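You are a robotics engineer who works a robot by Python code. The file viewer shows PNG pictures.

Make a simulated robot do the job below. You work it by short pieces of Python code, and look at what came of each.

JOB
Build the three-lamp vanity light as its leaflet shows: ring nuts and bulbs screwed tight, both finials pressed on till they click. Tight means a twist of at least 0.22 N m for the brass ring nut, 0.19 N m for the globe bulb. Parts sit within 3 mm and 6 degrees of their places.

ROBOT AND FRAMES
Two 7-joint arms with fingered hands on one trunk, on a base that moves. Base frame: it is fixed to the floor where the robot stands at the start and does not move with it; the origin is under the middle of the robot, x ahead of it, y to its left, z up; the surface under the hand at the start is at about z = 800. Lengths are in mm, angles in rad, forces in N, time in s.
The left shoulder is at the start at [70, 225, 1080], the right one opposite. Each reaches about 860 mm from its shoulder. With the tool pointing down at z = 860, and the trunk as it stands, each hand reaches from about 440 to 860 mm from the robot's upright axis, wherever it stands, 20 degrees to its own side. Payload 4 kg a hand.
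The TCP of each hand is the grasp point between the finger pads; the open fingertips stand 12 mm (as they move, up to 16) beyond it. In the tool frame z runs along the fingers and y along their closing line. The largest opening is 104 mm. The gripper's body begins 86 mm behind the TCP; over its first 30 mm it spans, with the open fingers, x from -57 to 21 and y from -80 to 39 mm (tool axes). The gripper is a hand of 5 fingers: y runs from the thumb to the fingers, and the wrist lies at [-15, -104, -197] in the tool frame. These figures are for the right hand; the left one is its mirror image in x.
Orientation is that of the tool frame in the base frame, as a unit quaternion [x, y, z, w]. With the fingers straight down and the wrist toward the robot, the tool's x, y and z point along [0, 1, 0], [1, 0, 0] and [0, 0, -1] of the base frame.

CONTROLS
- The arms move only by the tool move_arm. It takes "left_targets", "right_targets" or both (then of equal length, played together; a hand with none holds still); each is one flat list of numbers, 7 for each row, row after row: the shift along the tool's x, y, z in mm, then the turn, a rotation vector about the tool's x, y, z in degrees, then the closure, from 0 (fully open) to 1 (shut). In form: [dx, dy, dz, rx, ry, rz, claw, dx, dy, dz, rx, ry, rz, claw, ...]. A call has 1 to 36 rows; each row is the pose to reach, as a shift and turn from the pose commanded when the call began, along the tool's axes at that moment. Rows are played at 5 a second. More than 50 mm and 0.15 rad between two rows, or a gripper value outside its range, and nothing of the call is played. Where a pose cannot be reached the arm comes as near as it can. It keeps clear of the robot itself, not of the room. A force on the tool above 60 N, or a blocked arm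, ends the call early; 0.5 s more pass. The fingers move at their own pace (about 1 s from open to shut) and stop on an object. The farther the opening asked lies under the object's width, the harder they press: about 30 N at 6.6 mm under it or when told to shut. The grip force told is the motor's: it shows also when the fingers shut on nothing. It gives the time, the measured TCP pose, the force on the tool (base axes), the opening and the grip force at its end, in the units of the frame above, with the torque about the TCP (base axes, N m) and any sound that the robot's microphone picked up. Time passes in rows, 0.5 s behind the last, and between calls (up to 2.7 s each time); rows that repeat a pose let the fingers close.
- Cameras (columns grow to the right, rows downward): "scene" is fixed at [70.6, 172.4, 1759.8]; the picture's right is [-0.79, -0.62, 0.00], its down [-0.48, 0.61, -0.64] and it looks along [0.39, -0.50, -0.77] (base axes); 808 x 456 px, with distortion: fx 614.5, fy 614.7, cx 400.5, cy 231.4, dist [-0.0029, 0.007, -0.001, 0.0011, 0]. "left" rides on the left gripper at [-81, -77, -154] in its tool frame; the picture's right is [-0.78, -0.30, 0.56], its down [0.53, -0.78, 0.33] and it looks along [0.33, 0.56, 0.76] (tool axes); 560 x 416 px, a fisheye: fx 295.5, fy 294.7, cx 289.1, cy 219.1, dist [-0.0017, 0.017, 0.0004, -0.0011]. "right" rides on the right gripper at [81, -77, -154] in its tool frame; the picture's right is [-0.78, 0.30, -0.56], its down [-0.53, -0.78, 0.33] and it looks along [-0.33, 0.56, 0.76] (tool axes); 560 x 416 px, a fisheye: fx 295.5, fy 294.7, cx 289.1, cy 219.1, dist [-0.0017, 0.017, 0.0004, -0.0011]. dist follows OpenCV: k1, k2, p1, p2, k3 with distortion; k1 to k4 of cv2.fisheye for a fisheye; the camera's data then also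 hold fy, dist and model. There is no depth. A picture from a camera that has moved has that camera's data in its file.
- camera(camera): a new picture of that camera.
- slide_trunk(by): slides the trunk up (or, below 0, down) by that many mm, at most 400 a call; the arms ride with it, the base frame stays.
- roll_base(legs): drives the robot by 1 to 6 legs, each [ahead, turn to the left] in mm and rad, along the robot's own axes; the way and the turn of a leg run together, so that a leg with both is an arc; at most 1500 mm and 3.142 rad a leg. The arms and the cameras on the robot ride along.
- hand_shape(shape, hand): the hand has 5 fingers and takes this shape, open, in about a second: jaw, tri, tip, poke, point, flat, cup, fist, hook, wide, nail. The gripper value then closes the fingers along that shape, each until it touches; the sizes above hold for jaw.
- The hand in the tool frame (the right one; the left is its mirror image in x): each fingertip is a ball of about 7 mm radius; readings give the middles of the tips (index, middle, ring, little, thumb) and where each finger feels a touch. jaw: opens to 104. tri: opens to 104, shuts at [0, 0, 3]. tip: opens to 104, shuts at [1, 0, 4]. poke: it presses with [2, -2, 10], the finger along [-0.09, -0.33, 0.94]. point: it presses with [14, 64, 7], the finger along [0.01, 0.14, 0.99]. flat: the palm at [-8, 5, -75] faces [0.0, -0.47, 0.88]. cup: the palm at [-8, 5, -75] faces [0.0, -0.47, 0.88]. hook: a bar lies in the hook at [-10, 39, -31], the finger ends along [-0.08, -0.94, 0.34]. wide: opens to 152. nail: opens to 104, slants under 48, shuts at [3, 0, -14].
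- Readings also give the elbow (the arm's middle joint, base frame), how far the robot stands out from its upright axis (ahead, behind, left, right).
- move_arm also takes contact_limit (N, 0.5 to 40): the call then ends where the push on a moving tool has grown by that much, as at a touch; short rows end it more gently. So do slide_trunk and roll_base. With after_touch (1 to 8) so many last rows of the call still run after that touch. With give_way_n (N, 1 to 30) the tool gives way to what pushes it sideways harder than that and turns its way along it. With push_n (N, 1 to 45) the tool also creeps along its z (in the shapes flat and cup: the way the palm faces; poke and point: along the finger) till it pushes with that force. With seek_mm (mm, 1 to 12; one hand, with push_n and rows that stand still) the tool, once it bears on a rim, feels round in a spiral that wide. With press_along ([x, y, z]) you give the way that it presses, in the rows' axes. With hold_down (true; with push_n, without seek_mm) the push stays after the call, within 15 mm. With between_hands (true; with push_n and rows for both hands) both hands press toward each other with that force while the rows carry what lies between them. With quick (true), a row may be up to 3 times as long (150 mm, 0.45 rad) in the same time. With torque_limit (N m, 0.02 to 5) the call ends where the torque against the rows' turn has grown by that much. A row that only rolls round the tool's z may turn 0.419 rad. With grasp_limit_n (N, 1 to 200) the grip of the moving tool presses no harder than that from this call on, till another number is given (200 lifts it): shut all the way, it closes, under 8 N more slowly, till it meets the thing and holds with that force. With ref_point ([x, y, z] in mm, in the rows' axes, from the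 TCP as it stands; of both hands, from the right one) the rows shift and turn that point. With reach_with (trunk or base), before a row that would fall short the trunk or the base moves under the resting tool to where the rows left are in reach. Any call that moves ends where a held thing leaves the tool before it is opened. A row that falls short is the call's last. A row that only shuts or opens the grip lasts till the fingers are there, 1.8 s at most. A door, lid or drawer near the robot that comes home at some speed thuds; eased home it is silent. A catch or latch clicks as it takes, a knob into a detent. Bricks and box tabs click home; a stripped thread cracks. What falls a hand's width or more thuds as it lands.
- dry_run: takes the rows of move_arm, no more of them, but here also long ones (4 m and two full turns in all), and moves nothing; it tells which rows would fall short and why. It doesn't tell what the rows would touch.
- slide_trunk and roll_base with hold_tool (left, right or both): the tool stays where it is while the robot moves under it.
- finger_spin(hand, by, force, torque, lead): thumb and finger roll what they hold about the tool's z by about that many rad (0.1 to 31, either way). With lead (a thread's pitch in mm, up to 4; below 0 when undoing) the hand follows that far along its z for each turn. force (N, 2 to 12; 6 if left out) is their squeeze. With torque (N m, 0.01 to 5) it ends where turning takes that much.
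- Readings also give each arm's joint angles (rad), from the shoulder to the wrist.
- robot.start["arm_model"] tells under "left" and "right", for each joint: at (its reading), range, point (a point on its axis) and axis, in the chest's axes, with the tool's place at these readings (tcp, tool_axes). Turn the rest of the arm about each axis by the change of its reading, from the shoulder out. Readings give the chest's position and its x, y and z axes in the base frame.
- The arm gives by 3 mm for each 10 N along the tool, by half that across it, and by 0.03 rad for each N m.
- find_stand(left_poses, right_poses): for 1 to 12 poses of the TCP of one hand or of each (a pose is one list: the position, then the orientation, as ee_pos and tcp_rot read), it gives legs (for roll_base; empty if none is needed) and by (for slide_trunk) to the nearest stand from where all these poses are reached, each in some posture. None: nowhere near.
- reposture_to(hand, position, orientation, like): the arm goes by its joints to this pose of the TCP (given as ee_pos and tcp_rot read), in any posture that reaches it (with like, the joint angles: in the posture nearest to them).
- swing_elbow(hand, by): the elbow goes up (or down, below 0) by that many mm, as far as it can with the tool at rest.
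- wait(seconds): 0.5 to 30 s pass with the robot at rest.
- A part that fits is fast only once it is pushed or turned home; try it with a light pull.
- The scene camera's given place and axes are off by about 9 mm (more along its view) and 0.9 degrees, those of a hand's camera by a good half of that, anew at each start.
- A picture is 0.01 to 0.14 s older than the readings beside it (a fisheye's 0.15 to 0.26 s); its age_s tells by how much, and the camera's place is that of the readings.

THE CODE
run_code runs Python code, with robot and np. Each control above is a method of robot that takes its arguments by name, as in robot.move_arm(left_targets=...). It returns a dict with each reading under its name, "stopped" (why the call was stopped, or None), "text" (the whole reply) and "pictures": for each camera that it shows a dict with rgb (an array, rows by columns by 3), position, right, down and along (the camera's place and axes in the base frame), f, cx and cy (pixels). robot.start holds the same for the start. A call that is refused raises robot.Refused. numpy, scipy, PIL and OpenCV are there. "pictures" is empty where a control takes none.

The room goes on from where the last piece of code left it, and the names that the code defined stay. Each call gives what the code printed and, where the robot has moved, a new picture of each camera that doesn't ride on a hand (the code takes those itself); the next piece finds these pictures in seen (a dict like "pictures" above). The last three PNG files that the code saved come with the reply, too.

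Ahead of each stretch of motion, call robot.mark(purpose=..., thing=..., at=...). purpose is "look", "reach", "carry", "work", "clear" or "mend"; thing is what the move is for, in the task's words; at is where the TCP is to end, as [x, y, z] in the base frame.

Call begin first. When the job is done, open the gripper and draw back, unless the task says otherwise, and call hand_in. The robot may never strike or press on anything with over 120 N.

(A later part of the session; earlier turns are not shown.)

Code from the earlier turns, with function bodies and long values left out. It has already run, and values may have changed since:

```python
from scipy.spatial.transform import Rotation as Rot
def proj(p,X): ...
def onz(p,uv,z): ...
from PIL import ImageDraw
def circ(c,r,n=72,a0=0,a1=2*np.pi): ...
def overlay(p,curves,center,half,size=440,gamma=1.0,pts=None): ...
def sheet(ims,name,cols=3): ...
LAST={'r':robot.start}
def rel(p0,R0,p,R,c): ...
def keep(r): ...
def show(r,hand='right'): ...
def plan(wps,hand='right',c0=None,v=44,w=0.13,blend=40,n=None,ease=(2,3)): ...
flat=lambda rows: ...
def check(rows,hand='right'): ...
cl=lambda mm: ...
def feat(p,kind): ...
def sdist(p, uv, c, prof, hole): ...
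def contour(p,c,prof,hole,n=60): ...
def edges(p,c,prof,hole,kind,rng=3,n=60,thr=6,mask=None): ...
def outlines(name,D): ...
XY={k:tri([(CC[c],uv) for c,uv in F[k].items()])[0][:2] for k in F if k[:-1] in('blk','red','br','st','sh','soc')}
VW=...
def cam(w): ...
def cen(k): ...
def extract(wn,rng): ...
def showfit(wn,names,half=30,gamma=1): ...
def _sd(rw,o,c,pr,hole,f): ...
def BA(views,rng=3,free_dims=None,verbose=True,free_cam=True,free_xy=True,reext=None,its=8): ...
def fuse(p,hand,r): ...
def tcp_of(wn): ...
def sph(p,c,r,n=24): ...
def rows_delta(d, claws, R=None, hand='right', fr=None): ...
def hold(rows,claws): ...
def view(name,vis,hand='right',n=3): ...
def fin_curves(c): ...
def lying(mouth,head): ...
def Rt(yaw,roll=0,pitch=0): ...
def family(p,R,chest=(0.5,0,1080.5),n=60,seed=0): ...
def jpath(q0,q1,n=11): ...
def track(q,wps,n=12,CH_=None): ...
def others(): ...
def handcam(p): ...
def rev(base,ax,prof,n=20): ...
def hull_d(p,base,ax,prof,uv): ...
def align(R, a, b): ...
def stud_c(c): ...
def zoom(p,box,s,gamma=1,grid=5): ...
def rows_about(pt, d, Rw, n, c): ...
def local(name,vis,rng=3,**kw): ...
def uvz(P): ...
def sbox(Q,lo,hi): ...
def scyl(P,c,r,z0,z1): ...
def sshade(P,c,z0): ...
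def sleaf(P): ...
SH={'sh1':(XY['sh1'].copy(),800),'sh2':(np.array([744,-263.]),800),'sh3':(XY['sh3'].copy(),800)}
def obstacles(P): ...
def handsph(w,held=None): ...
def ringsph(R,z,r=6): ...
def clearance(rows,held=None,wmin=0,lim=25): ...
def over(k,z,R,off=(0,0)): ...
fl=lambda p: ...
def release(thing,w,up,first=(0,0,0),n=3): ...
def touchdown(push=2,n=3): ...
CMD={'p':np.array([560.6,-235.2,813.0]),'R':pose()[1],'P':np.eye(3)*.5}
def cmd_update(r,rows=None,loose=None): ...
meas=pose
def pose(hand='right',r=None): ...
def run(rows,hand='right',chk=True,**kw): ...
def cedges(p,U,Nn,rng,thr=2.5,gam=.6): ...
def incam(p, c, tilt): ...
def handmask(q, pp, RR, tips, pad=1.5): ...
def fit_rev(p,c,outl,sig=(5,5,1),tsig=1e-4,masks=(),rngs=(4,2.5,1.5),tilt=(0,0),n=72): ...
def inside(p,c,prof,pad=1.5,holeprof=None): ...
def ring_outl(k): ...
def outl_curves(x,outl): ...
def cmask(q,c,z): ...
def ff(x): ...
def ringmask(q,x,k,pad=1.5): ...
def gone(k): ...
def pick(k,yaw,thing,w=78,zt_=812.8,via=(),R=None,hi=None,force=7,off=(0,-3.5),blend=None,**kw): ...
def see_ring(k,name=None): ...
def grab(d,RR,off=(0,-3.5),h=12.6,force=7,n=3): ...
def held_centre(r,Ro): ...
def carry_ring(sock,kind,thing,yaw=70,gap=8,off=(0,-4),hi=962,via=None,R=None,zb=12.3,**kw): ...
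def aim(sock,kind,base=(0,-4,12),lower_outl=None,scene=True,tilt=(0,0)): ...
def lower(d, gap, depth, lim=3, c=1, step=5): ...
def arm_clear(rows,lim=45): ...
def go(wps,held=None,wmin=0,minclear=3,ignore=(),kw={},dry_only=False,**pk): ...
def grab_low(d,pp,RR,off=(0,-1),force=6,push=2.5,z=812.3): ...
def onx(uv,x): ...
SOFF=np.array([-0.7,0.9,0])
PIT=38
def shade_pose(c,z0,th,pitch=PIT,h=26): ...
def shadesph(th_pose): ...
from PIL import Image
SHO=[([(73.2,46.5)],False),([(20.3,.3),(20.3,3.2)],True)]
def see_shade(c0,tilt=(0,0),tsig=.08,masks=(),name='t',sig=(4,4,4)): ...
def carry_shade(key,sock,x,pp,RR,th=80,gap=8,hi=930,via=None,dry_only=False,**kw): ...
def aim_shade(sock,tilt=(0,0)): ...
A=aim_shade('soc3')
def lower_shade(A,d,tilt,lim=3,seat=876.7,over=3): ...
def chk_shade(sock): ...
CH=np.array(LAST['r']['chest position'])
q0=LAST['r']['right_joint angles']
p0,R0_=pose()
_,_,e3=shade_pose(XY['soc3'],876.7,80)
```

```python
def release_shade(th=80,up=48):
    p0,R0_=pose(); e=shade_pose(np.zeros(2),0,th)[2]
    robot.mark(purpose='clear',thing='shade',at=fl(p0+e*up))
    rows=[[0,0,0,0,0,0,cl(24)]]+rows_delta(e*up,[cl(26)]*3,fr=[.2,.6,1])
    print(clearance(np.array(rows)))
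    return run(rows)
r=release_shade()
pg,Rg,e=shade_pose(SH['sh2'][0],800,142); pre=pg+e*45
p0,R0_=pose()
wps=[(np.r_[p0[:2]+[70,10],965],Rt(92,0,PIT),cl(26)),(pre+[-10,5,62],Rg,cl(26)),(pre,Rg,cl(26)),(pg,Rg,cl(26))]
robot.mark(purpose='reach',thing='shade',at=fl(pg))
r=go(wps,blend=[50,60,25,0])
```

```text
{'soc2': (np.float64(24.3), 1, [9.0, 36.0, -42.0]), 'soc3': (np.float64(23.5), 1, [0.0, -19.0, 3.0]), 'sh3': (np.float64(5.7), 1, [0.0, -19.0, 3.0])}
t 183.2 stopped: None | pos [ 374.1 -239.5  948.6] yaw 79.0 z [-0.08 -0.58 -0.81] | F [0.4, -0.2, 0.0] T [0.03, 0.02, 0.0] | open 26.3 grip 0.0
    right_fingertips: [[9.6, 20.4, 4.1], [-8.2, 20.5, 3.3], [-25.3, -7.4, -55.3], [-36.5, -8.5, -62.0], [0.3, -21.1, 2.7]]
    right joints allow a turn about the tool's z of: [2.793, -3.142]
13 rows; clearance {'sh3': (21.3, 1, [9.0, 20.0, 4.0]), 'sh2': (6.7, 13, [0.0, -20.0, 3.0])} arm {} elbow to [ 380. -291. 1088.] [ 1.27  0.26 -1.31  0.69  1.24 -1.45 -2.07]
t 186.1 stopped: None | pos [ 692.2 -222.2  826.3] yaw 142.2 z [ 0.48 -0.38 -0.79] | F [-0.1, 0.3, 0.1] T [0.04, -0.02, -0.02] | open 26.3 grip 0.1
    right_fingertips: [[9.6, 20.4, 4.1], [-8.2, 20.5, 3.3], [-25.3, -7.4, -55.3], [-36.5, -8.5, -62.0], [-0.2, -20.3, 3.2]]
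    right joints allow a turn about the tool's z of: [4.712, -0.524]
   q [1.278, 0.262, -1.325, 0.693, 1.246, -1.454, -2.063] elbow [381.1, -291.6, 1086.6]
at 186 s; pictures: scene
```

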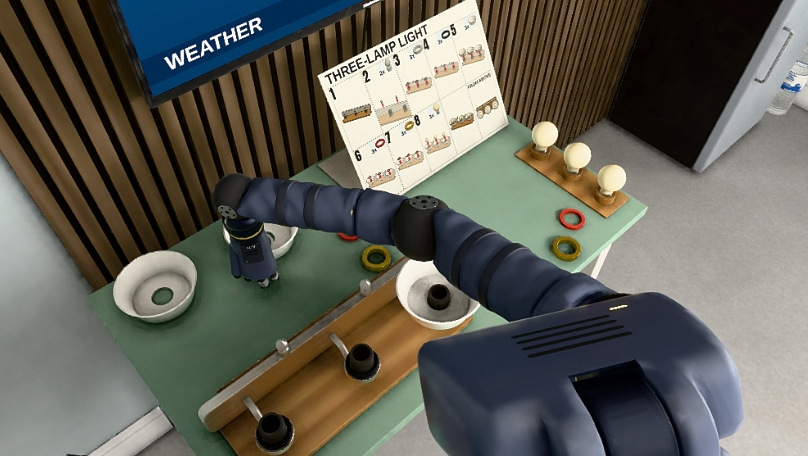

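```python
x,E,q,pp,RR,hm=see_shade(np.r_[SH['sh2'][0],800],tsig=.001,sig=(4,4,.5))
print('want',shade_pose(x[:2],x[2],142)[0]-pp)
qs,ql=others()
def shade_seat(sock,qs,ql):
    s0=np.r_[XY[sock],876.7]; O=[([(73.2,46.5),(55,1)],False)]
    x_,E_,m_=fit_rev(qs,s0,O,sig=(1,1,3),tsig=.05,rngs=(2.5,1.5),n=120); print('scene',x_[:3]-s0,np.degrees(x_[3:]),m_)
    return [overlay(qs,outl_curves(np.r_[s0,0,0],O),s0+[0,0,25],60,600,pts=E_),overlay(ql,outl_curves(np.r_[s0,0,0],O),s0+[0,0,15],70,600,gamma=.7)]
sheet([overlay(q,outl_curves(x,SHO),x[:3]+[0,0,25],150,600,gamma=1,pts=E)]+shade_seat('soc3',qs,ql),'a.png',3)
```

```text
shade [ 744.42 -263.97  797.95] tilt [-0.    0.08] res 0.38 tcp [ 691.93 -221.75  826.89] in tool [  0.74 -35.35  64.23]
want [-0.13 -1.11 -1.1 ]
scene [-0.4   0.43 -2.48] [1.34 0.59] 0.13241758132599293
at 186 s; pictures: a.png
```

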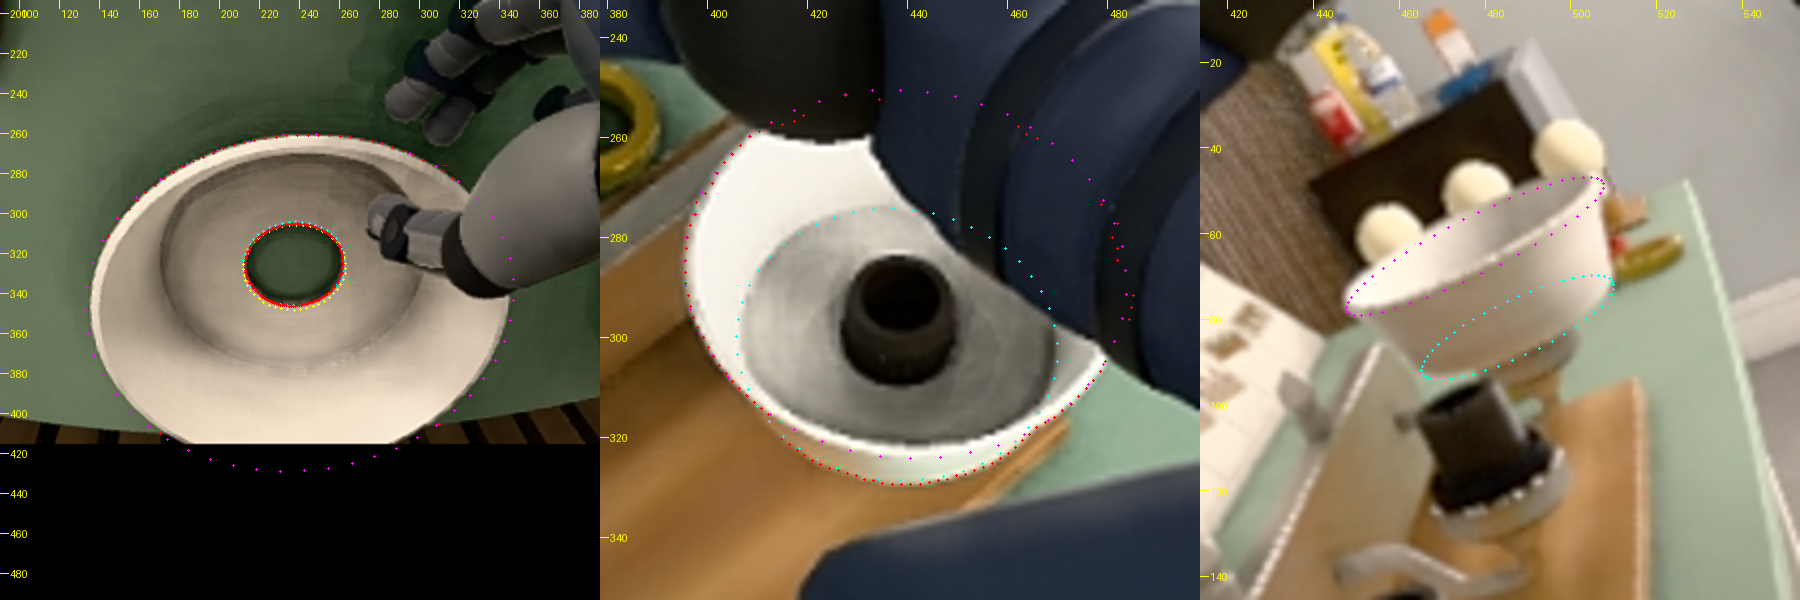

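```python
r=run([[0,0,0,0,0,0,1]]*2,grasp_limit_n=7)
assert sum(t is not None for t in r['right_touch'])==3
x2=x.copy(); x2[2]=799.5
r=carry_shade('sh2','soc2',x2,pp,RR,hi=942,ease=(5,3),kw=dict(grasp_limit_n=18))
```

```text
t 188.2 stopped: None | pos [ 692.5 -222.4  826.5] yaw 142.1 z [ 0.48 -0.38 -0.79] | F [2.0, 0.0, 1.2] T [0.04, 0.05, 0.01] | open 3.0 grip 5.6
    right_fingertips: [[8.0, 3.7, 3.2], [-9.1, 4.4, 4.5], [-26.1, -7.5, -61.2], [-35.5, -6.8, -67.2], [0.2, -12.6, 2.7]]
    right_touch: [[6.7, -2.3, 5.2], [-5.6, -0.6, 10.0], -, -, [0.2, -5.8, 0.1]]
    right joints allow a turn about the tool's z of: [4.712, -0.524]
18 rows; clearance {'fin2': (19.7, 14, [20.0, -76.0, 89.0])} arm {} elbow to [ 362. -343. 1074.] [ 1.21  0.42 -1.22  1.94  1.33 -1.88  0.03]
t 192.3 stopped: None | pos [402.4 -86.6 938.8] yaw 80.2 z [-0.1  -0.6  -0.79] | F [0.2, 0.6, -2.4] T [0.17, -0.05, -0.01] | open 0.0 grip 18.0
    right_fingertips: [[7.5, 3.7, 3.0], [-6.7, 3.2, 4.3], [-24.9, -4.9, -65.0], [-36.9, -4.3, -70.2], [0.8, -10.0, 3.3]]
    right_touch: [[8.5, -1.7, 3.8], [-2.8, 0.1, 10.9], -, -, [2.1, -6.0, 0.3]]
    right joints allow a turn about the tool's z of: [2.793, -2.443]
   q [1.391, 0.471, -1.433, 1.944, 1.445, -1.691, 0.058] elbow [372.5, -355.1, 1125.9]
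at 192 s; pictures: scene
```

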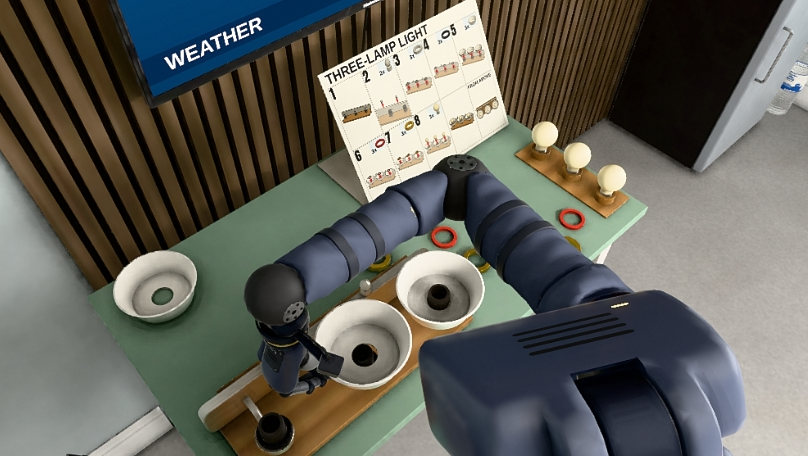

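```python
A=aim_shade('soc2')
```

```text
shade [ 380.74 -149.68  914.6 ] tilt [3.92 3.23] res 0.46 tcp [402.73 -86.88 939.47] in tool [ 10.86 -36.87  59.74]
  socket-hole by tube [10.38 -3.25] along 7.7 across 7.7 res 0.15 n 58
  socket-hole by map [ 9.75 -3.06] along 7.2 across 7.2 res 0.00 n 0
  socket-hole by scene [10.28 -3.26] along 7.6 across 7.6 res 0.21 n 209 z 913.7 [1.9  2.59]
  socket-hole by left [12.97 -1.07] along 6.9 across 11.0 res 0.62 n 69 z 916.5 [0.85 1.97]
at 192 s; pictures: a.png
```

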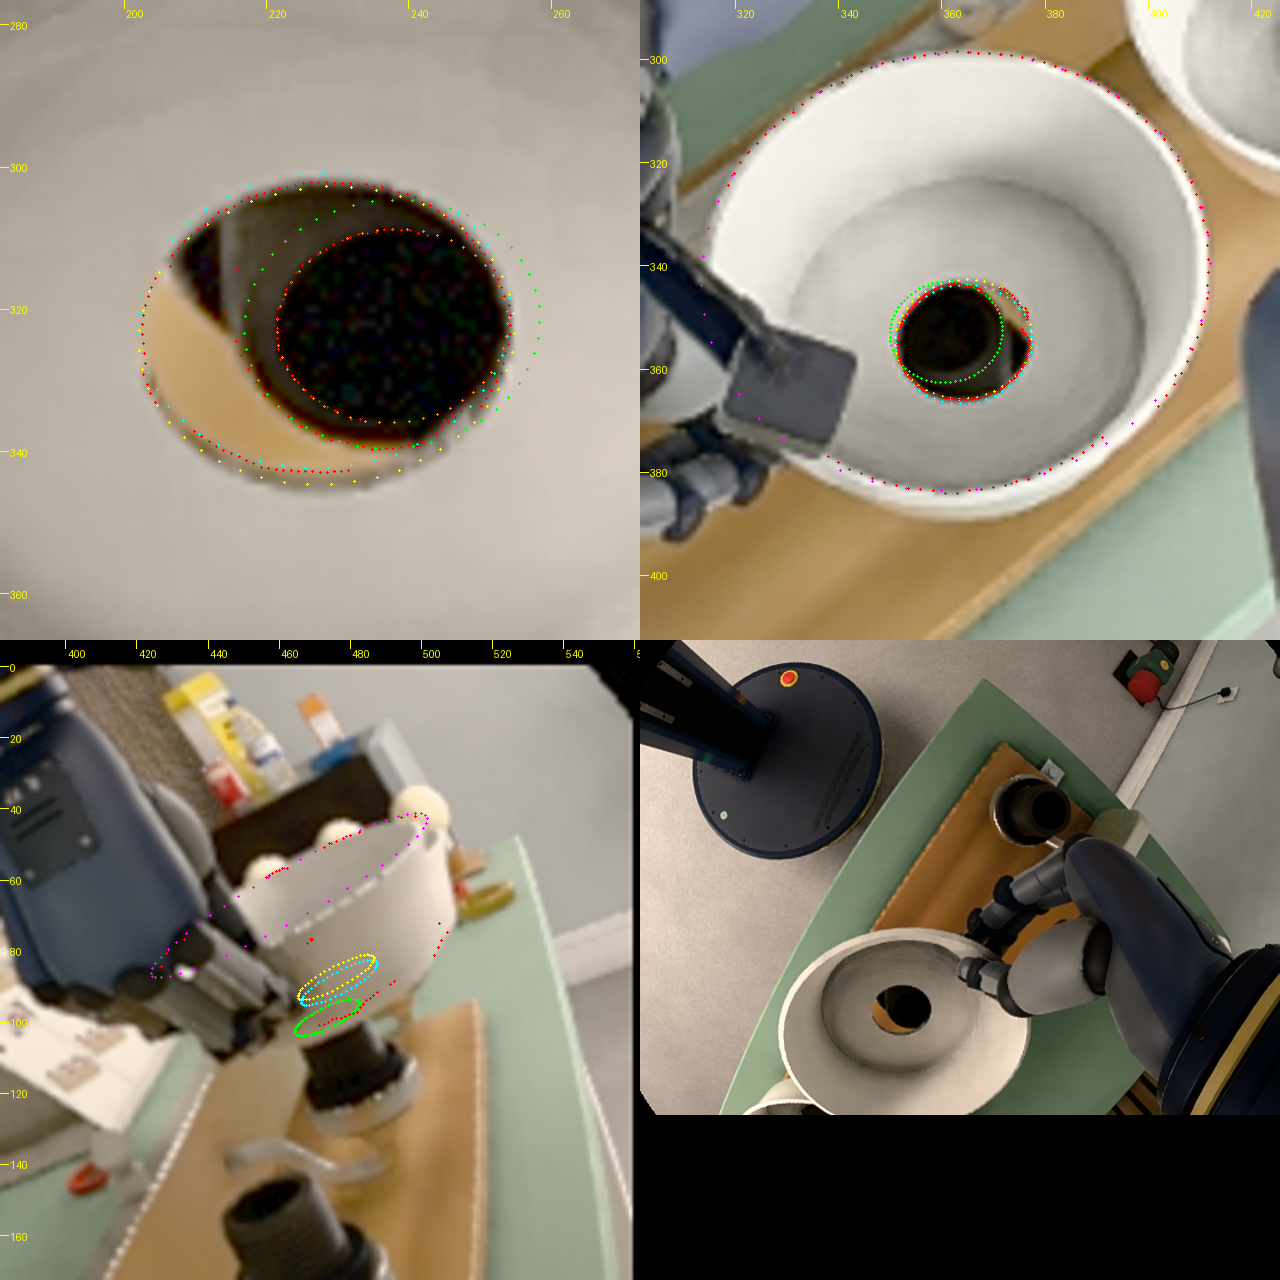

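```python
A['x'][2]=914.2
r=lower_shade(A,(10.3,-3.25),(2.6,2.8),over=1.5)
```

```text
TCP z expected at seat 900.3417771696718
t 195.2 stopped: None | pos [411.7 -88.9 900.7] yaw 77.8 z [-0.07 -0.64 -0.77] | F [0.0, 1.3, -0.5] T [0.09, -0.02, -0.03] | open 0.0 grip 18.0
    right_fingertips: [[7.5, 3.7, 3.0], [-6.6, 1.4, 3.3], [-24.9, -4.9, -65.0], [-36.9, -4.3, -70.2], [0.4, -8.5, 1.8]]
    right_touch: [[8.0, -2.1, 3.9], [-3.0, -1.0, 9.8], -, -, [-0.8, -5.8, 0.9]]
    right joints allow a turn about the tool's z of: [2.618, -2.443]
at 195 s; pictures: scene
```

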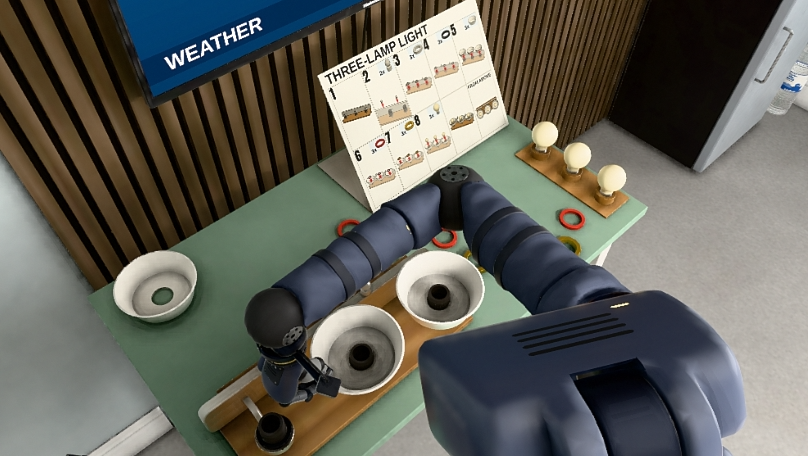

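```python
x=chk_shade('soc2')
```

```text
shade [ 390.94 -153.96  880.99] tilt [-6.23  1.2 ] res 0.15 tcp [411.88 -88.56 900.78] in tool [ 10.65 -39.9   58.33]
scene [ 391.85 -154.95  882.44] [-8.92  1.47] 0.08546150696127207
at 195 s; pictures: a.png
```

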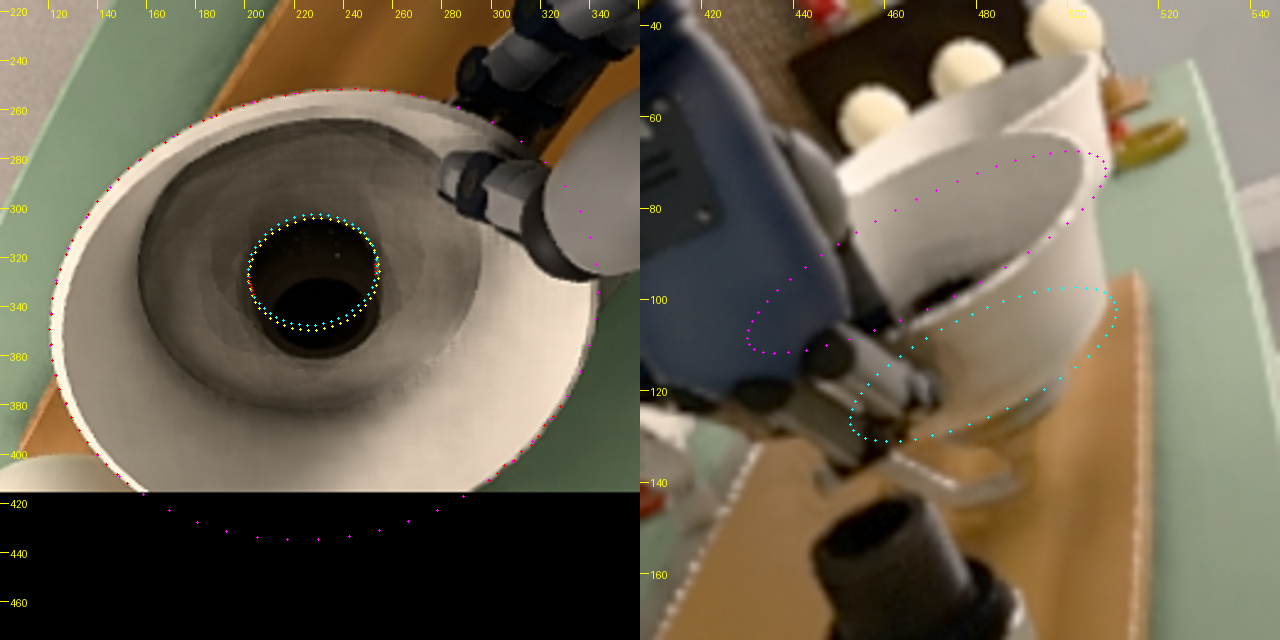

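```python
SH['sh2']=(XY['soc2'].copy(),876.7)
r=release_shade(th=78,up=72)
q0=r['right_joint angles']; p0,R0_=pose()
for bx in (50,70,90):
  for th in (145,160):
    CH_=np.array(r['chest position'])+[bx,0,0]
    pg,Rg,e=shade_pose(SH['sh1'][0],800,th); print('bx',bx,'th',th)
    ps,Rs,_=shade_pose(XY['soc1'],876.7,90)
    track(q0,[(pg+e*45+[0,0,70],Rg),(pg,Rg),(ps+[0,0,65],Rs),(ps,Rs)],CH_=CH_)
```

```text
{'soc1': (np.float64(17.0), 1, [9.0, 34.0, -65.0]), 'sh2': (np.float64(2.2), 1, [0.0, -19.0, 3.0])}
t 197.4 stopped: None | pos [417.6 -65.3 966.4] yaw 77.8 z [-0.07 -0.64 -0.77] | F [-0.3, 0.2, -0.5] T [0.0, 0.01, -0.02] | open 27.7 grip 0.1
    right_fingertips: [[8.9, 19.3, 3.4], [-8.8, 20.1, 4.1], [-25.3, -7.5, -56.4], [-36.3, -8.4, -62.3], [0.1, -20.5, 2.8]]
    right joints allow a turn about the tool's z of: [2.269, -2.094]
bx 50 th 145
True [726.  -1. 940.] [ 1.52 -0.25 -1.47  0.35  1.43 -1.56 -1.94] elbow [ 434. -123. 1164.] wrist [ 702.   34. 1160.]
False [739. -10. 828.] [ 1.35 -0.36 -1.52  0.06  1.41 -1.36 -2.1 ] elbow [ 415.  -91. 1112.] wrist [ 699.   18. 1048.]
False [419.  81. 970.] [ 1.54 -0.37 -1.62  0.06  1.91 -1.85 -1.01] elbow [ 420.  -86. 1168.] wrist [ 709.   27. 1158.]
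False [419.  81. 905.] [ 1.4  -0.37 -1.7   0.06  1.91 -1.73 -1.02] elbow [ 415.  -86. 1124.] wrist [ 700.   27. 1074.]
bx 50 th 160
True [716. -20. 940.] [ 1.5  -0.03 -1.48  0.75  1.44 -1.58 -2.02] elbow [ 449. -195. 1158.] wrist [ 684.    7. 1160.]
True [731. -26. 828.] [ 1.34 -0.17 -1.53  0.4   1.39 -1.38 -2.21] elbow [ 434. -149. 1106.] wrist [ 699.    2. 1048.]
True [419.  81. 970.] [ 1.43 -0.06 -1.41  1.64  1.45 -1.77  0.1 ] elbow [ 446. -186. 1137.] wrist [ 434.  120. 1189.]
True [419.  81. 905.] [ 1.34 -0.05 -1.51  1.62  1.34 -1.67  0.08] elbow [ 440. -190. 1103.] wrist [ 434.  120. 1124.]
bx 70 th 145
True [726.  -1. 940.] [ 1.5  -0.12 -1.47  0.65  1.43 -1.58 -1.77] elbow [ 465. -167. 1159.] wrist [ 702.   34. 1160.]
True [739. -10. 828.] [ 1.34 -0.29 -1.52  0.23  1.39 -1.38 -2.  ] elbow [ 443. -112. 1109.] wrist [ 715.   24. 1048.]
True [419.  81. 970.] [ 1.43 -0.06 -1.41  1.7   1.45 -1.77  0.17] elbow [ 465. -184. 1134.] wrist [ 434.  120. 1189.]
True [419.  81. 905.] [ 1.33 -0.05 -1.52  1.68  1.34 -1.68  0.14] elbow [ 459. -188. 1101.] wrist [ 434.  120. 1124.]
bx 70 th 160
True [716. -20. 940.] [ 1.49  0.04 -1.48  0.92  1.44 -1.59 -1.92] elbow [ 470. -217. 1155.] wrist [ 684.    7. 1160.]
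True [731. -26. 828.] [ 1.33 -0.05 -1.54  0.67  1.38 -1.4  -2.06] elbow [ 459. -188. 1101.] wrist [ 699.    2. 1048.]
True [419.  81. 970.] [ 1.42 -0.06 -1.4   1.7   1.44 -1.78  0.17] elbow [ 465. -184. 1132.] wrist [ 434.  120. 1189.]
True [419.  81. 905.] [ 1.32 -0.05 -1.51  1.68  1.33 -1.69  0.14] elbow [ 459. -188. 1099.] wrist [ 434.  120. 1124.]
bx 90 th 145
True [726.  -1. 940.] [ 1.49 -0.04 -1.48  0.84  1.43 -1.59 -1.66] elbow [ 488. -191. 1155.] wrist [ 703.   34. 1160.]
True [739. -10. 828.] [ 1.33 -0.12 -1.54  0.61  1.37 -1.4  -1.79] elbow [ 476. -166. 1101.] wrist [ 716.   24. 1048.]
True [419.  81. 970.] [ 1.41 -0.07 -1.41  1.75  1.45 -1.79  0.23] elbow [ 484. -181. 1131.] wrist [ 434.  120. 1189.]
True [419.  81. 905.] [ 1.32 -0.06 -1.52  1.74  1.34 -1.69  0.21] elbow [ 478. -186. 1098.] wrist [ 434.  120. 1124.]
bx 90 th 160
True [716. -20. 940.] [ 1.49  0.09 -1.48  1.05  1.44 -1.6  -1.84] elbow [ 489. -235. 1153.] wrist [ 684.    7. 1160.]
True [731. -26. 828.] [ 1.33  0.03 -1.55  0.85  1.36 -1.41 -1.95] elbow [ 481. -213. 1099.] wrist [ 699.    2. 1048.]
True [419.  81. 970.] [ 1.4  -0.08 -1.4   1.75  1.44 -1.8   0.23] elbow [ 484. -180. 1127.] wrist [ 434.  120. 1189.]
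True [419.  81. 905.] [ 1.31 -0.06 -1.51  1.74  1.33 -1.7   0.2 ] elbow [ 477. -186. 1094.] wrist [ 434.  120. 1124.]
at 197 s; pictures: scene
```

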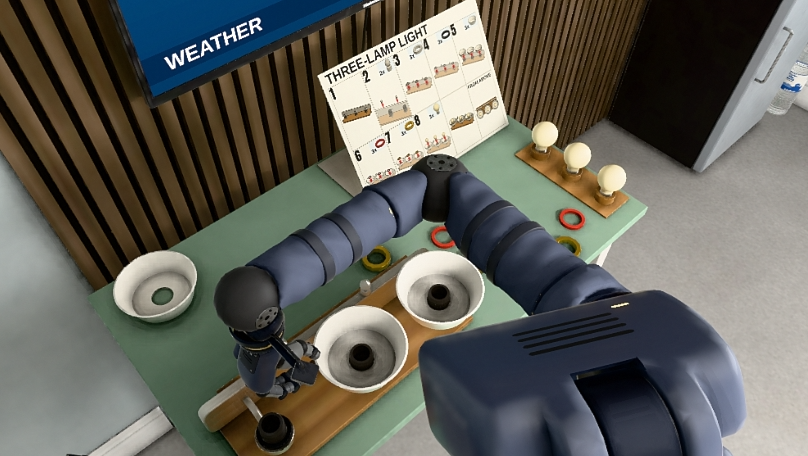

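```python
q=view('t',[]); q=cam('t'); del VW['t']
im=Image.fromarray(q['rgb']).resize((1120,832),Image.BICUBIC); d=ImageDraw.Draw(im)
for cv,col in ((circ([70,0,0],275,90),(255,0,0)),(circ([0,0,0],275,90),(0,255,255))):
    for u_ in proj(q,cv): d.ellipse([2*u_[0]-2,2*u_[1]-2,2*u_[0]+2,2*u_[1]+2],fill=col)
im.save('b.png')
qs,ql=others()
sheet(shade_seat('soc2',qs,ql),'a.png',2)
Image.fromarray(ql['rgb']).resize((1120,832),Image.BICUBIC).save('c.png')
```

```text
scene [-0.32 -0.57  3.34] [-0.22  0.71] 0.13331420056019222
at 197 s; pictures: b.png, a.png, c.png
```

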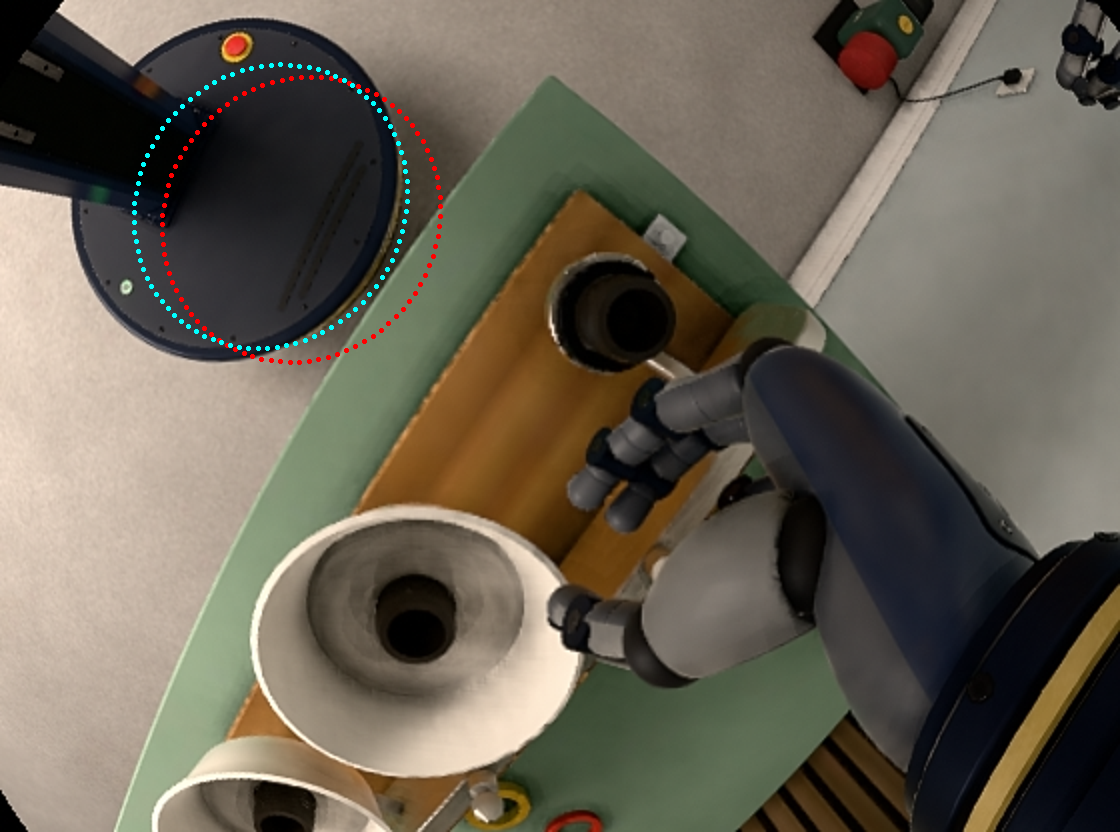

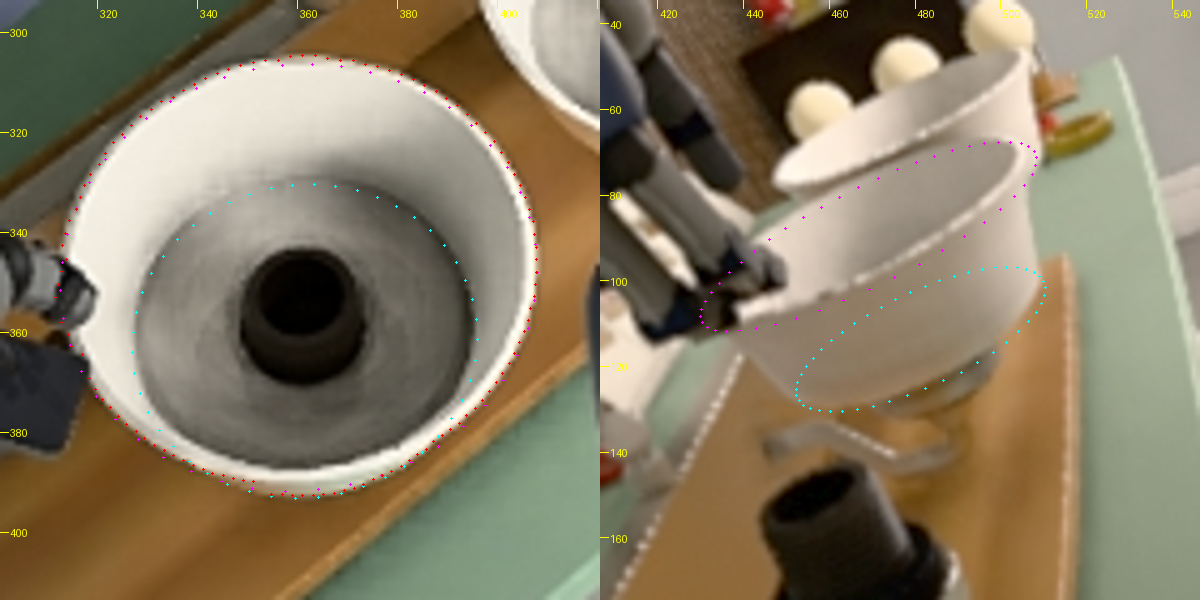

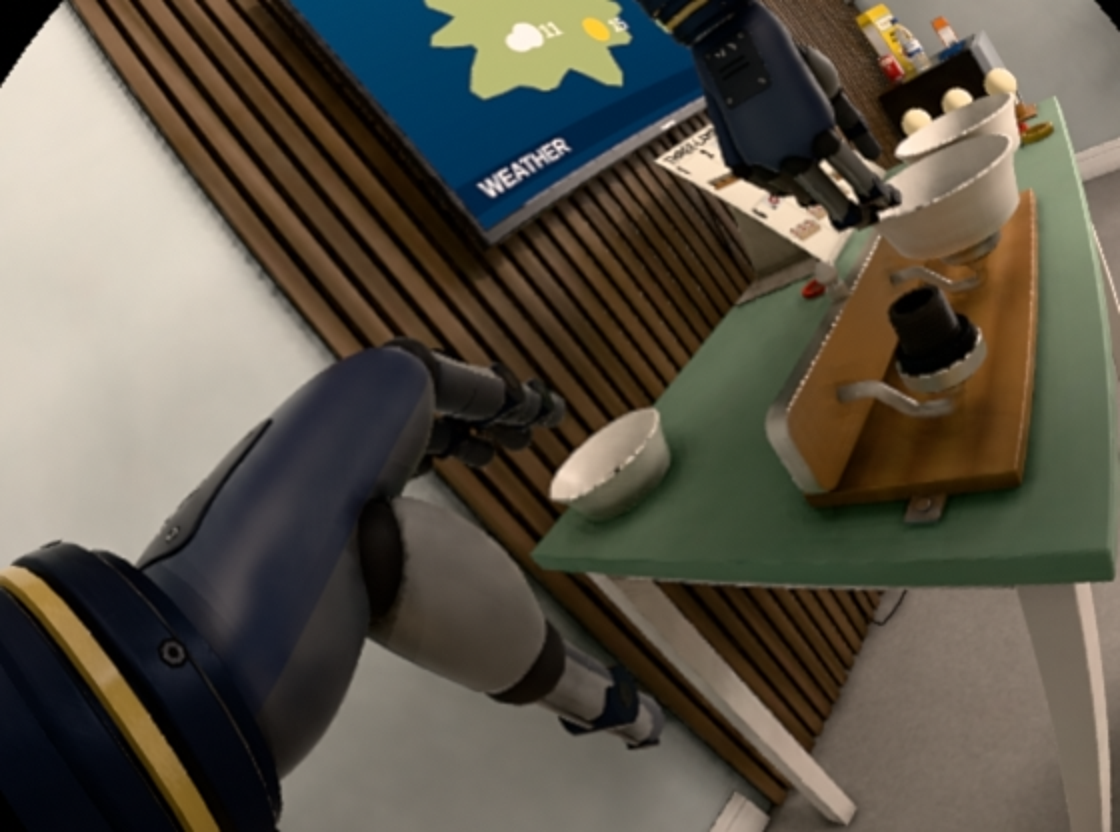

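```python
print('corner',onz(q,[[553/2,76/2]],800), onz(ql,[[1114/2,552/2]],800))
c0=onz(q,[[553/2,76/2]],800)[0]
for uv in ([1020,590],[1075,586],[1090,586]): print(onz(ql,[[uv[0]/2,uv[1]/2]],770), onz(ql,[[uv[0]/2,uv[1]/2]],760))
print('left end v',uvz(c0[None]))
# base radius
for uv in ([400,200],[398,230],[380,268],[340,315]): print([np.hypot(*onz(q,[[uv[0]/2,uv[1]/2]],z)[0][:2]).round() for z in (0,60,120,180)])
x=chk_shade('soc2')
```

```text
corner [[345.07 130.43 800.  ]] [[341.04 133.39 800.  ]]
[[396.7 122.1 770. ]] [[398.78 114.16 760.  ]]
[[364.97 125.69 770.  ]] [[365.9  117.88 760.  ]]
[[356.61 127.44 770.  ]] [[357.23 119.7  760.  ]]
left end v [[-93.36 273.04 800.  ]]
[np.float64(261.0), np.float64(263.0), np.float64(265.0), np.float64(268.0)]
[np.float64(266.0), np.float64(269.0), np.float64(272.0), np.float64(275.0)]
[np.float64(262.0), np.float64(265.0), np.float64(269.0), np.float64(273.0)]
[np.float64(264.0), np.float64(266.0), np.float64(268.0), np.float64(270.0)]
shade [ 390.97 -155.43  878.36] tilt [-0.29  0.44] res 0.11 tcp [417.49 -65.08 966.08] in tool [ 15.45 -15.79 126.78]
scene [ 391.81 -155.56  877.81] [-0.74  0.5 ] 0.10874098377015418
at 197 s; pictures: a.png
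```

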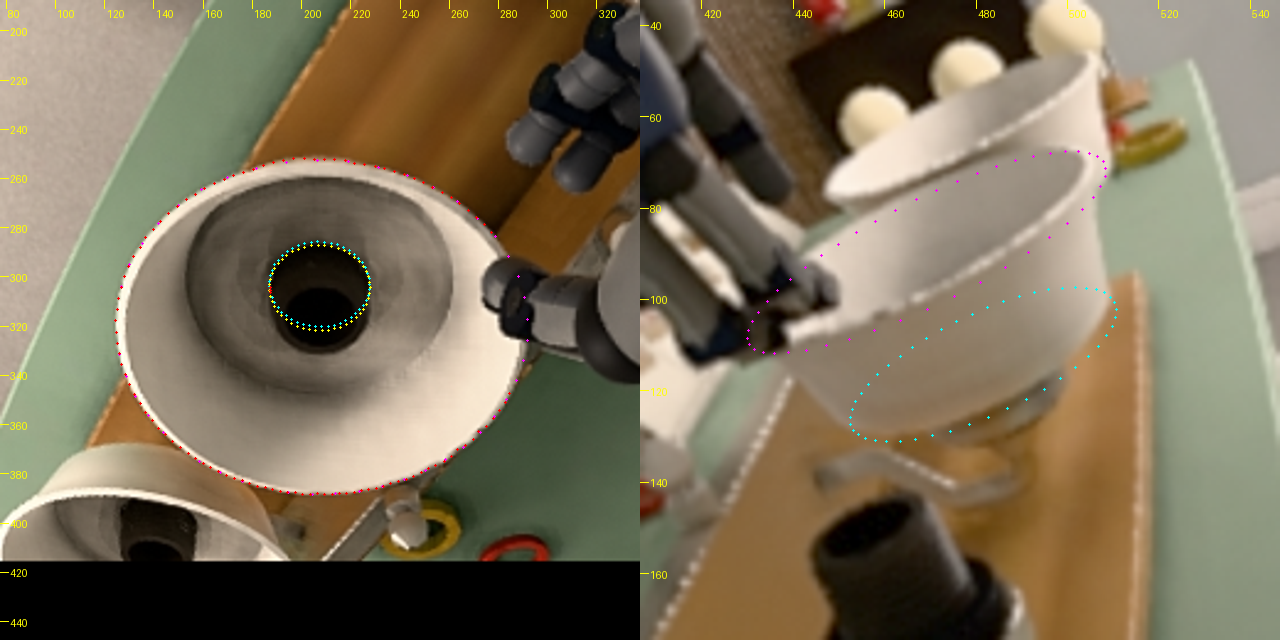

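```python
SH['sh2']=(np.array([391.5,-155.3]),877)
pg,Rg,e=shade_pose(SH['sh1'][0],800,162); pre=pg+e*45
robot.mark(purpose='reach',thing='shade',at=fl(pg))
r=keep(robot.roll_base(legs=[[60,0]])); cmd_update(r); CMD['p']=meas('right',r)[0]; show(r); print(r['robot x, y, heading'],r['chest position'],r['chest axes'])
wps=[(pre+[-15,0,75],Rg,cl(26)),(pre,Rg,cl(26)),(pg,Rg,cl(26))]
rows=go(wps,blend=[60,25,0],dry_only=True)
```

```text
t 198.9 stopped: None | pos [476.9 -66.6 967.4] yaw 77.5 z [-0.07 -0.64 -0.77] | F [-0.2, -0.1, 0.6] T [0.01, 0.0, 0.01] | open 27.7 grip 0.0
    right_fingertips: [[8.9, 19.3, 3.4], [-8.8, 20.1, 4.1], [-25.3, -7.5, -56.4], [-36.3, -8.4, -62.3], [0.1, -20.5, 2.8]]
[60.6, -1.2, -0.006] [59.0, 0.2, 1177.7] [[1.0, -0.0015, 0.0015], [0.0015, 1.0, -0.0001], [-0.0015, 0.0001, 1.0]]
16 rows; clearance {'sh1': (6.7, 16, [0.0, -20.0, 3.0])} arm {} elbow to [ 447. -177. 1102.] [ 1.34 -0.08 -1.54  0.58  1.38 -1.39 -2.15]
(True, 'every row is in reach')
at 199 s; pictures: scene
```

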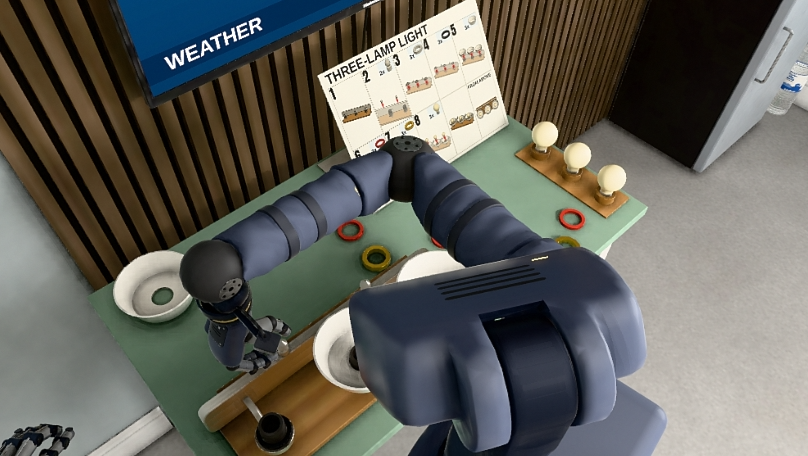

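```python
r=go(wps,blend=[60,25,0],w=.145)
```

```text
15 rows; clearance {'sh1': (6.7, 15, [0.0, -20.0, 3.0])} arm {} elbow to [ 447. -177. 1102.] [ 1.34 -0.08 -1.54  0.58  1.38 -1.39 -2.15]
t 202.5 stopped: None | pos [730.3 -27.  825.6] yaw 161.9 z [ 0.58 -0.19 -0.79] | F [0.0, 0.4, -0.1] T [0.02, -0.04, 0.02] | open 27.7 grip 0.1
    right_fingertips: [[8.9, 19.3, 3.4], [-8.8, 20.1, 4.1], [-25.3, -7.5, -56.4], [-36.3, -8.4, -62.3], [0.1, -20.5, 2.8]]
    right joints allow a turn about the tool's z of: [3.142, -0.175]
   q [1.325, -0.091, -1.515, 0.572, 1.36, -1.398, -2.15] elbow [445.5, -173.9, 1102.9]
at 202 s; pictures: scene
```

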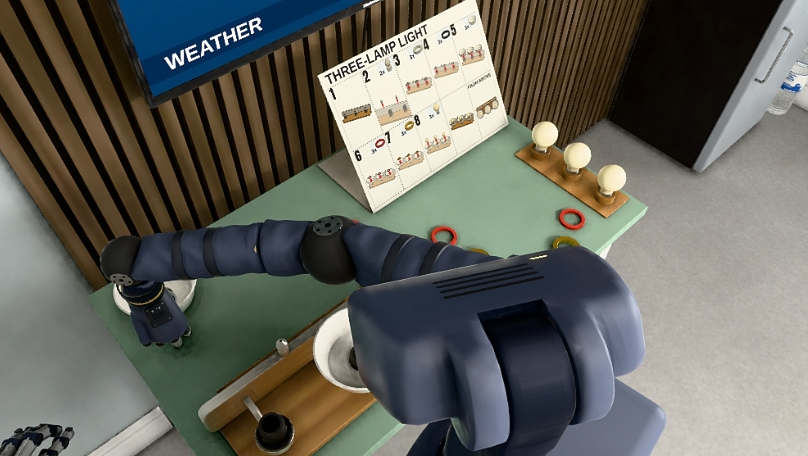

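```python
x,E,q,pp,RR,hm=see_shade(np.r_[SH['sh1'][0],800],tsig=.001,sig=(4,4,1))
print('want',shade_pose(x[:2],x[2],162)[0]-pp)
overlay(q,outl_curves(x,SHO),x[:3]+[0,0,25],150,700,gamma=1,pts=E).save('a.png')
x1=x.copy(); sv=dict(SH)
rows=carry_shade('sh1','soc1',x1,pp,RR,th=100,hi=942,ease=(5,3),dry_only=True); SH.update(sv)
```

```text
shade [792.03 -50.06 800.87] tilt [-0.02 -0.05] res 0.22 tcp [730.58 -27.2  825.86] in tool [  2.55 -36.4   59.93]
want [-2.06 -2.23  2.84]
18 rows; clearance {} arm {} elbow to [ 452. -185. 1119.] [ 1.38 -0.06 -1.47  1.71  1.4  -1.72  0.  ]
(True, 'every row is in reach')
at 202 s; pictures: scene, a.png
```

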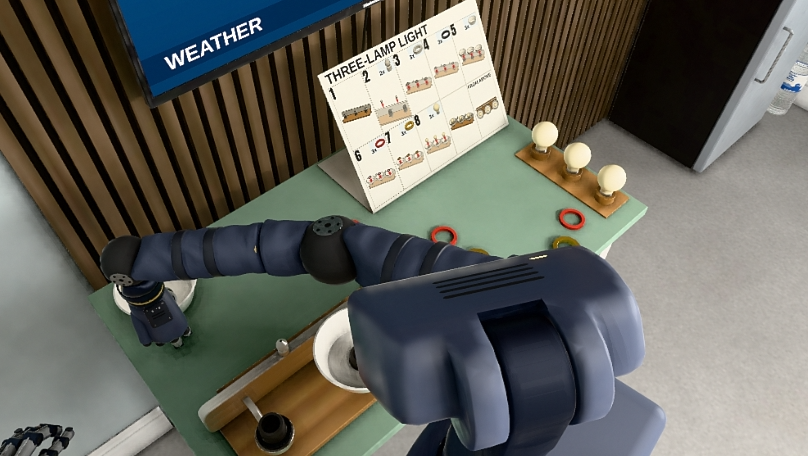

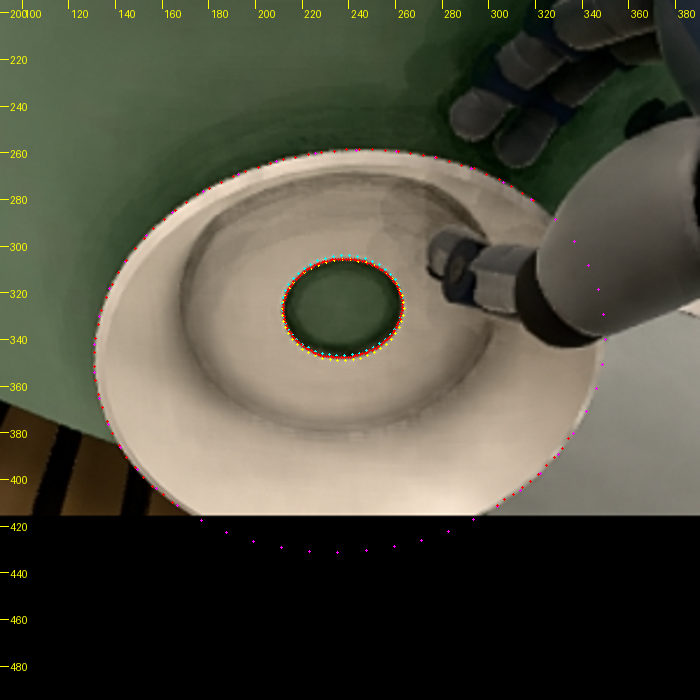

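```python
dd=np.array([-1.6,-2.2,1.5])
r=run(rows_delta(dd,[cl(22),1,1],fr=[1,1,1]),grasp_limit_n=7)
assert sum(t is not None for t in r['right_touch'])==3
r=carry_shade('sh1','soc1',x1,pp+dd,RR,th=100,hi=942,ease=(5,3),kw=dict(grasp_limit_n=18))
```

```text
t 204.9 stopped: None | pos [730.2 -29.4 827. ] yaw 161.7 z [ 0.58 -0.19 -0.79] | F [0.9, -0.1, 1.4] T [0.04, 0.01, 0.01] | open 3.8 grip 6.8
    right_fingertips: [[9.3, 4.4, 3.3], [-7.8, 3.2, 3.4], [-24.2, -6.9, -62.4], [-36.3, -7.3, -67.9], [-0.1, -11.9, 3.1]]
    right_touch: [[8.8, -0.4, 5.9], [-7.3, -1.2, 7.4], -, -, [-0.3, -6.8, -0.6]]
    right joints allow a turn about the tool's z of: [3.142, -0.349]
18 rows; clearance {} arm {} elbow to [ 453. -184. 1119.] [ 1.38 -0.06 -1.47  1.71  1.4  -1.73  0.01]
t 209.0 stopped: None | pos [407.1  80.  936.5] yaw 100.1 z [ 0.11 -0.61 -0.79] | F [-0.1, -0.4, -2.0] T [0.15, 0.04, 0.01] | open 0.3 grip 17.7
    right_fingertips: [[8.9, 3.2, 2.9], [-7.8, 3.2, 3.4], [-26.1, -4.0, -65.4], [-36.9, -6.3, -70.2], [0.5, -10.9, 3.2]]
    right_touch: [[7.9, -1.7, 5.0], [-5.4, 1.0, 9.1], -, -, [1.3, -5.9, 1.6]]
    right joints allow a turn about the tool's z of: [1.396, -1.222]
   q [1.492, -0.054, -1.567, 1.721, 1.496, -1.606, 0.026] elbow [457.6, -188.7, 1150.5]
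at 209 s; pictures: scene
```

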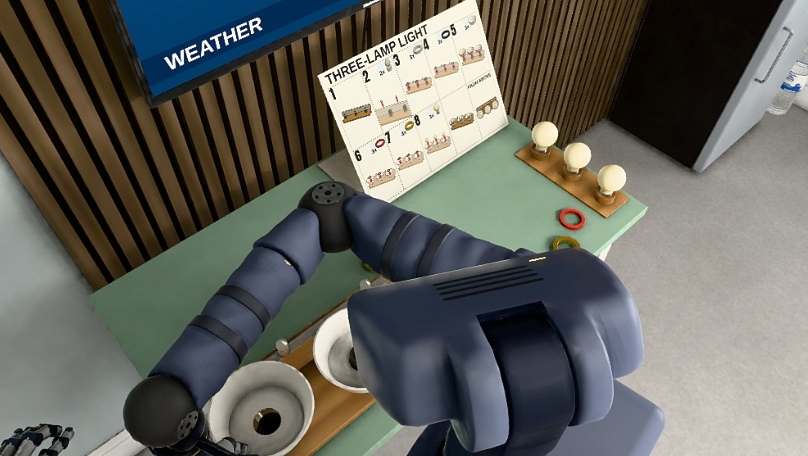

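```python
view('l4',[],hand='left'); VW['l4']['x']=VW['l3']['x'].copy(); LV='l4'
A=aim_shade('soc1')
```

```text
shade [424.18  16.16 910.5 ] tilt [-2.91  0.84] res 0.25 tcp [407.32  79.93 936.89] in tool [ -5.51 -35.54  61.26]
  socket-hole by tube [-2.46 -4.16] along 0.6 across -4.8 res 0.48 n 57
  socket-hole by map [-5.51 -0.9 ] along -3.8 across -4.1 res 0.00 n 0
  socket-hole by scene [-4.26 -1.86] along -2.3 across -4.1 res 0.12 n 197 z 908.7 [-0.65  0.65]
  socket-hole by left [-4.95  0.33] along -4.1 across -2.7 res 0.30 n 44 z 910.2 [-3.13  1.46]
at 209 s; pictures: a.png
```

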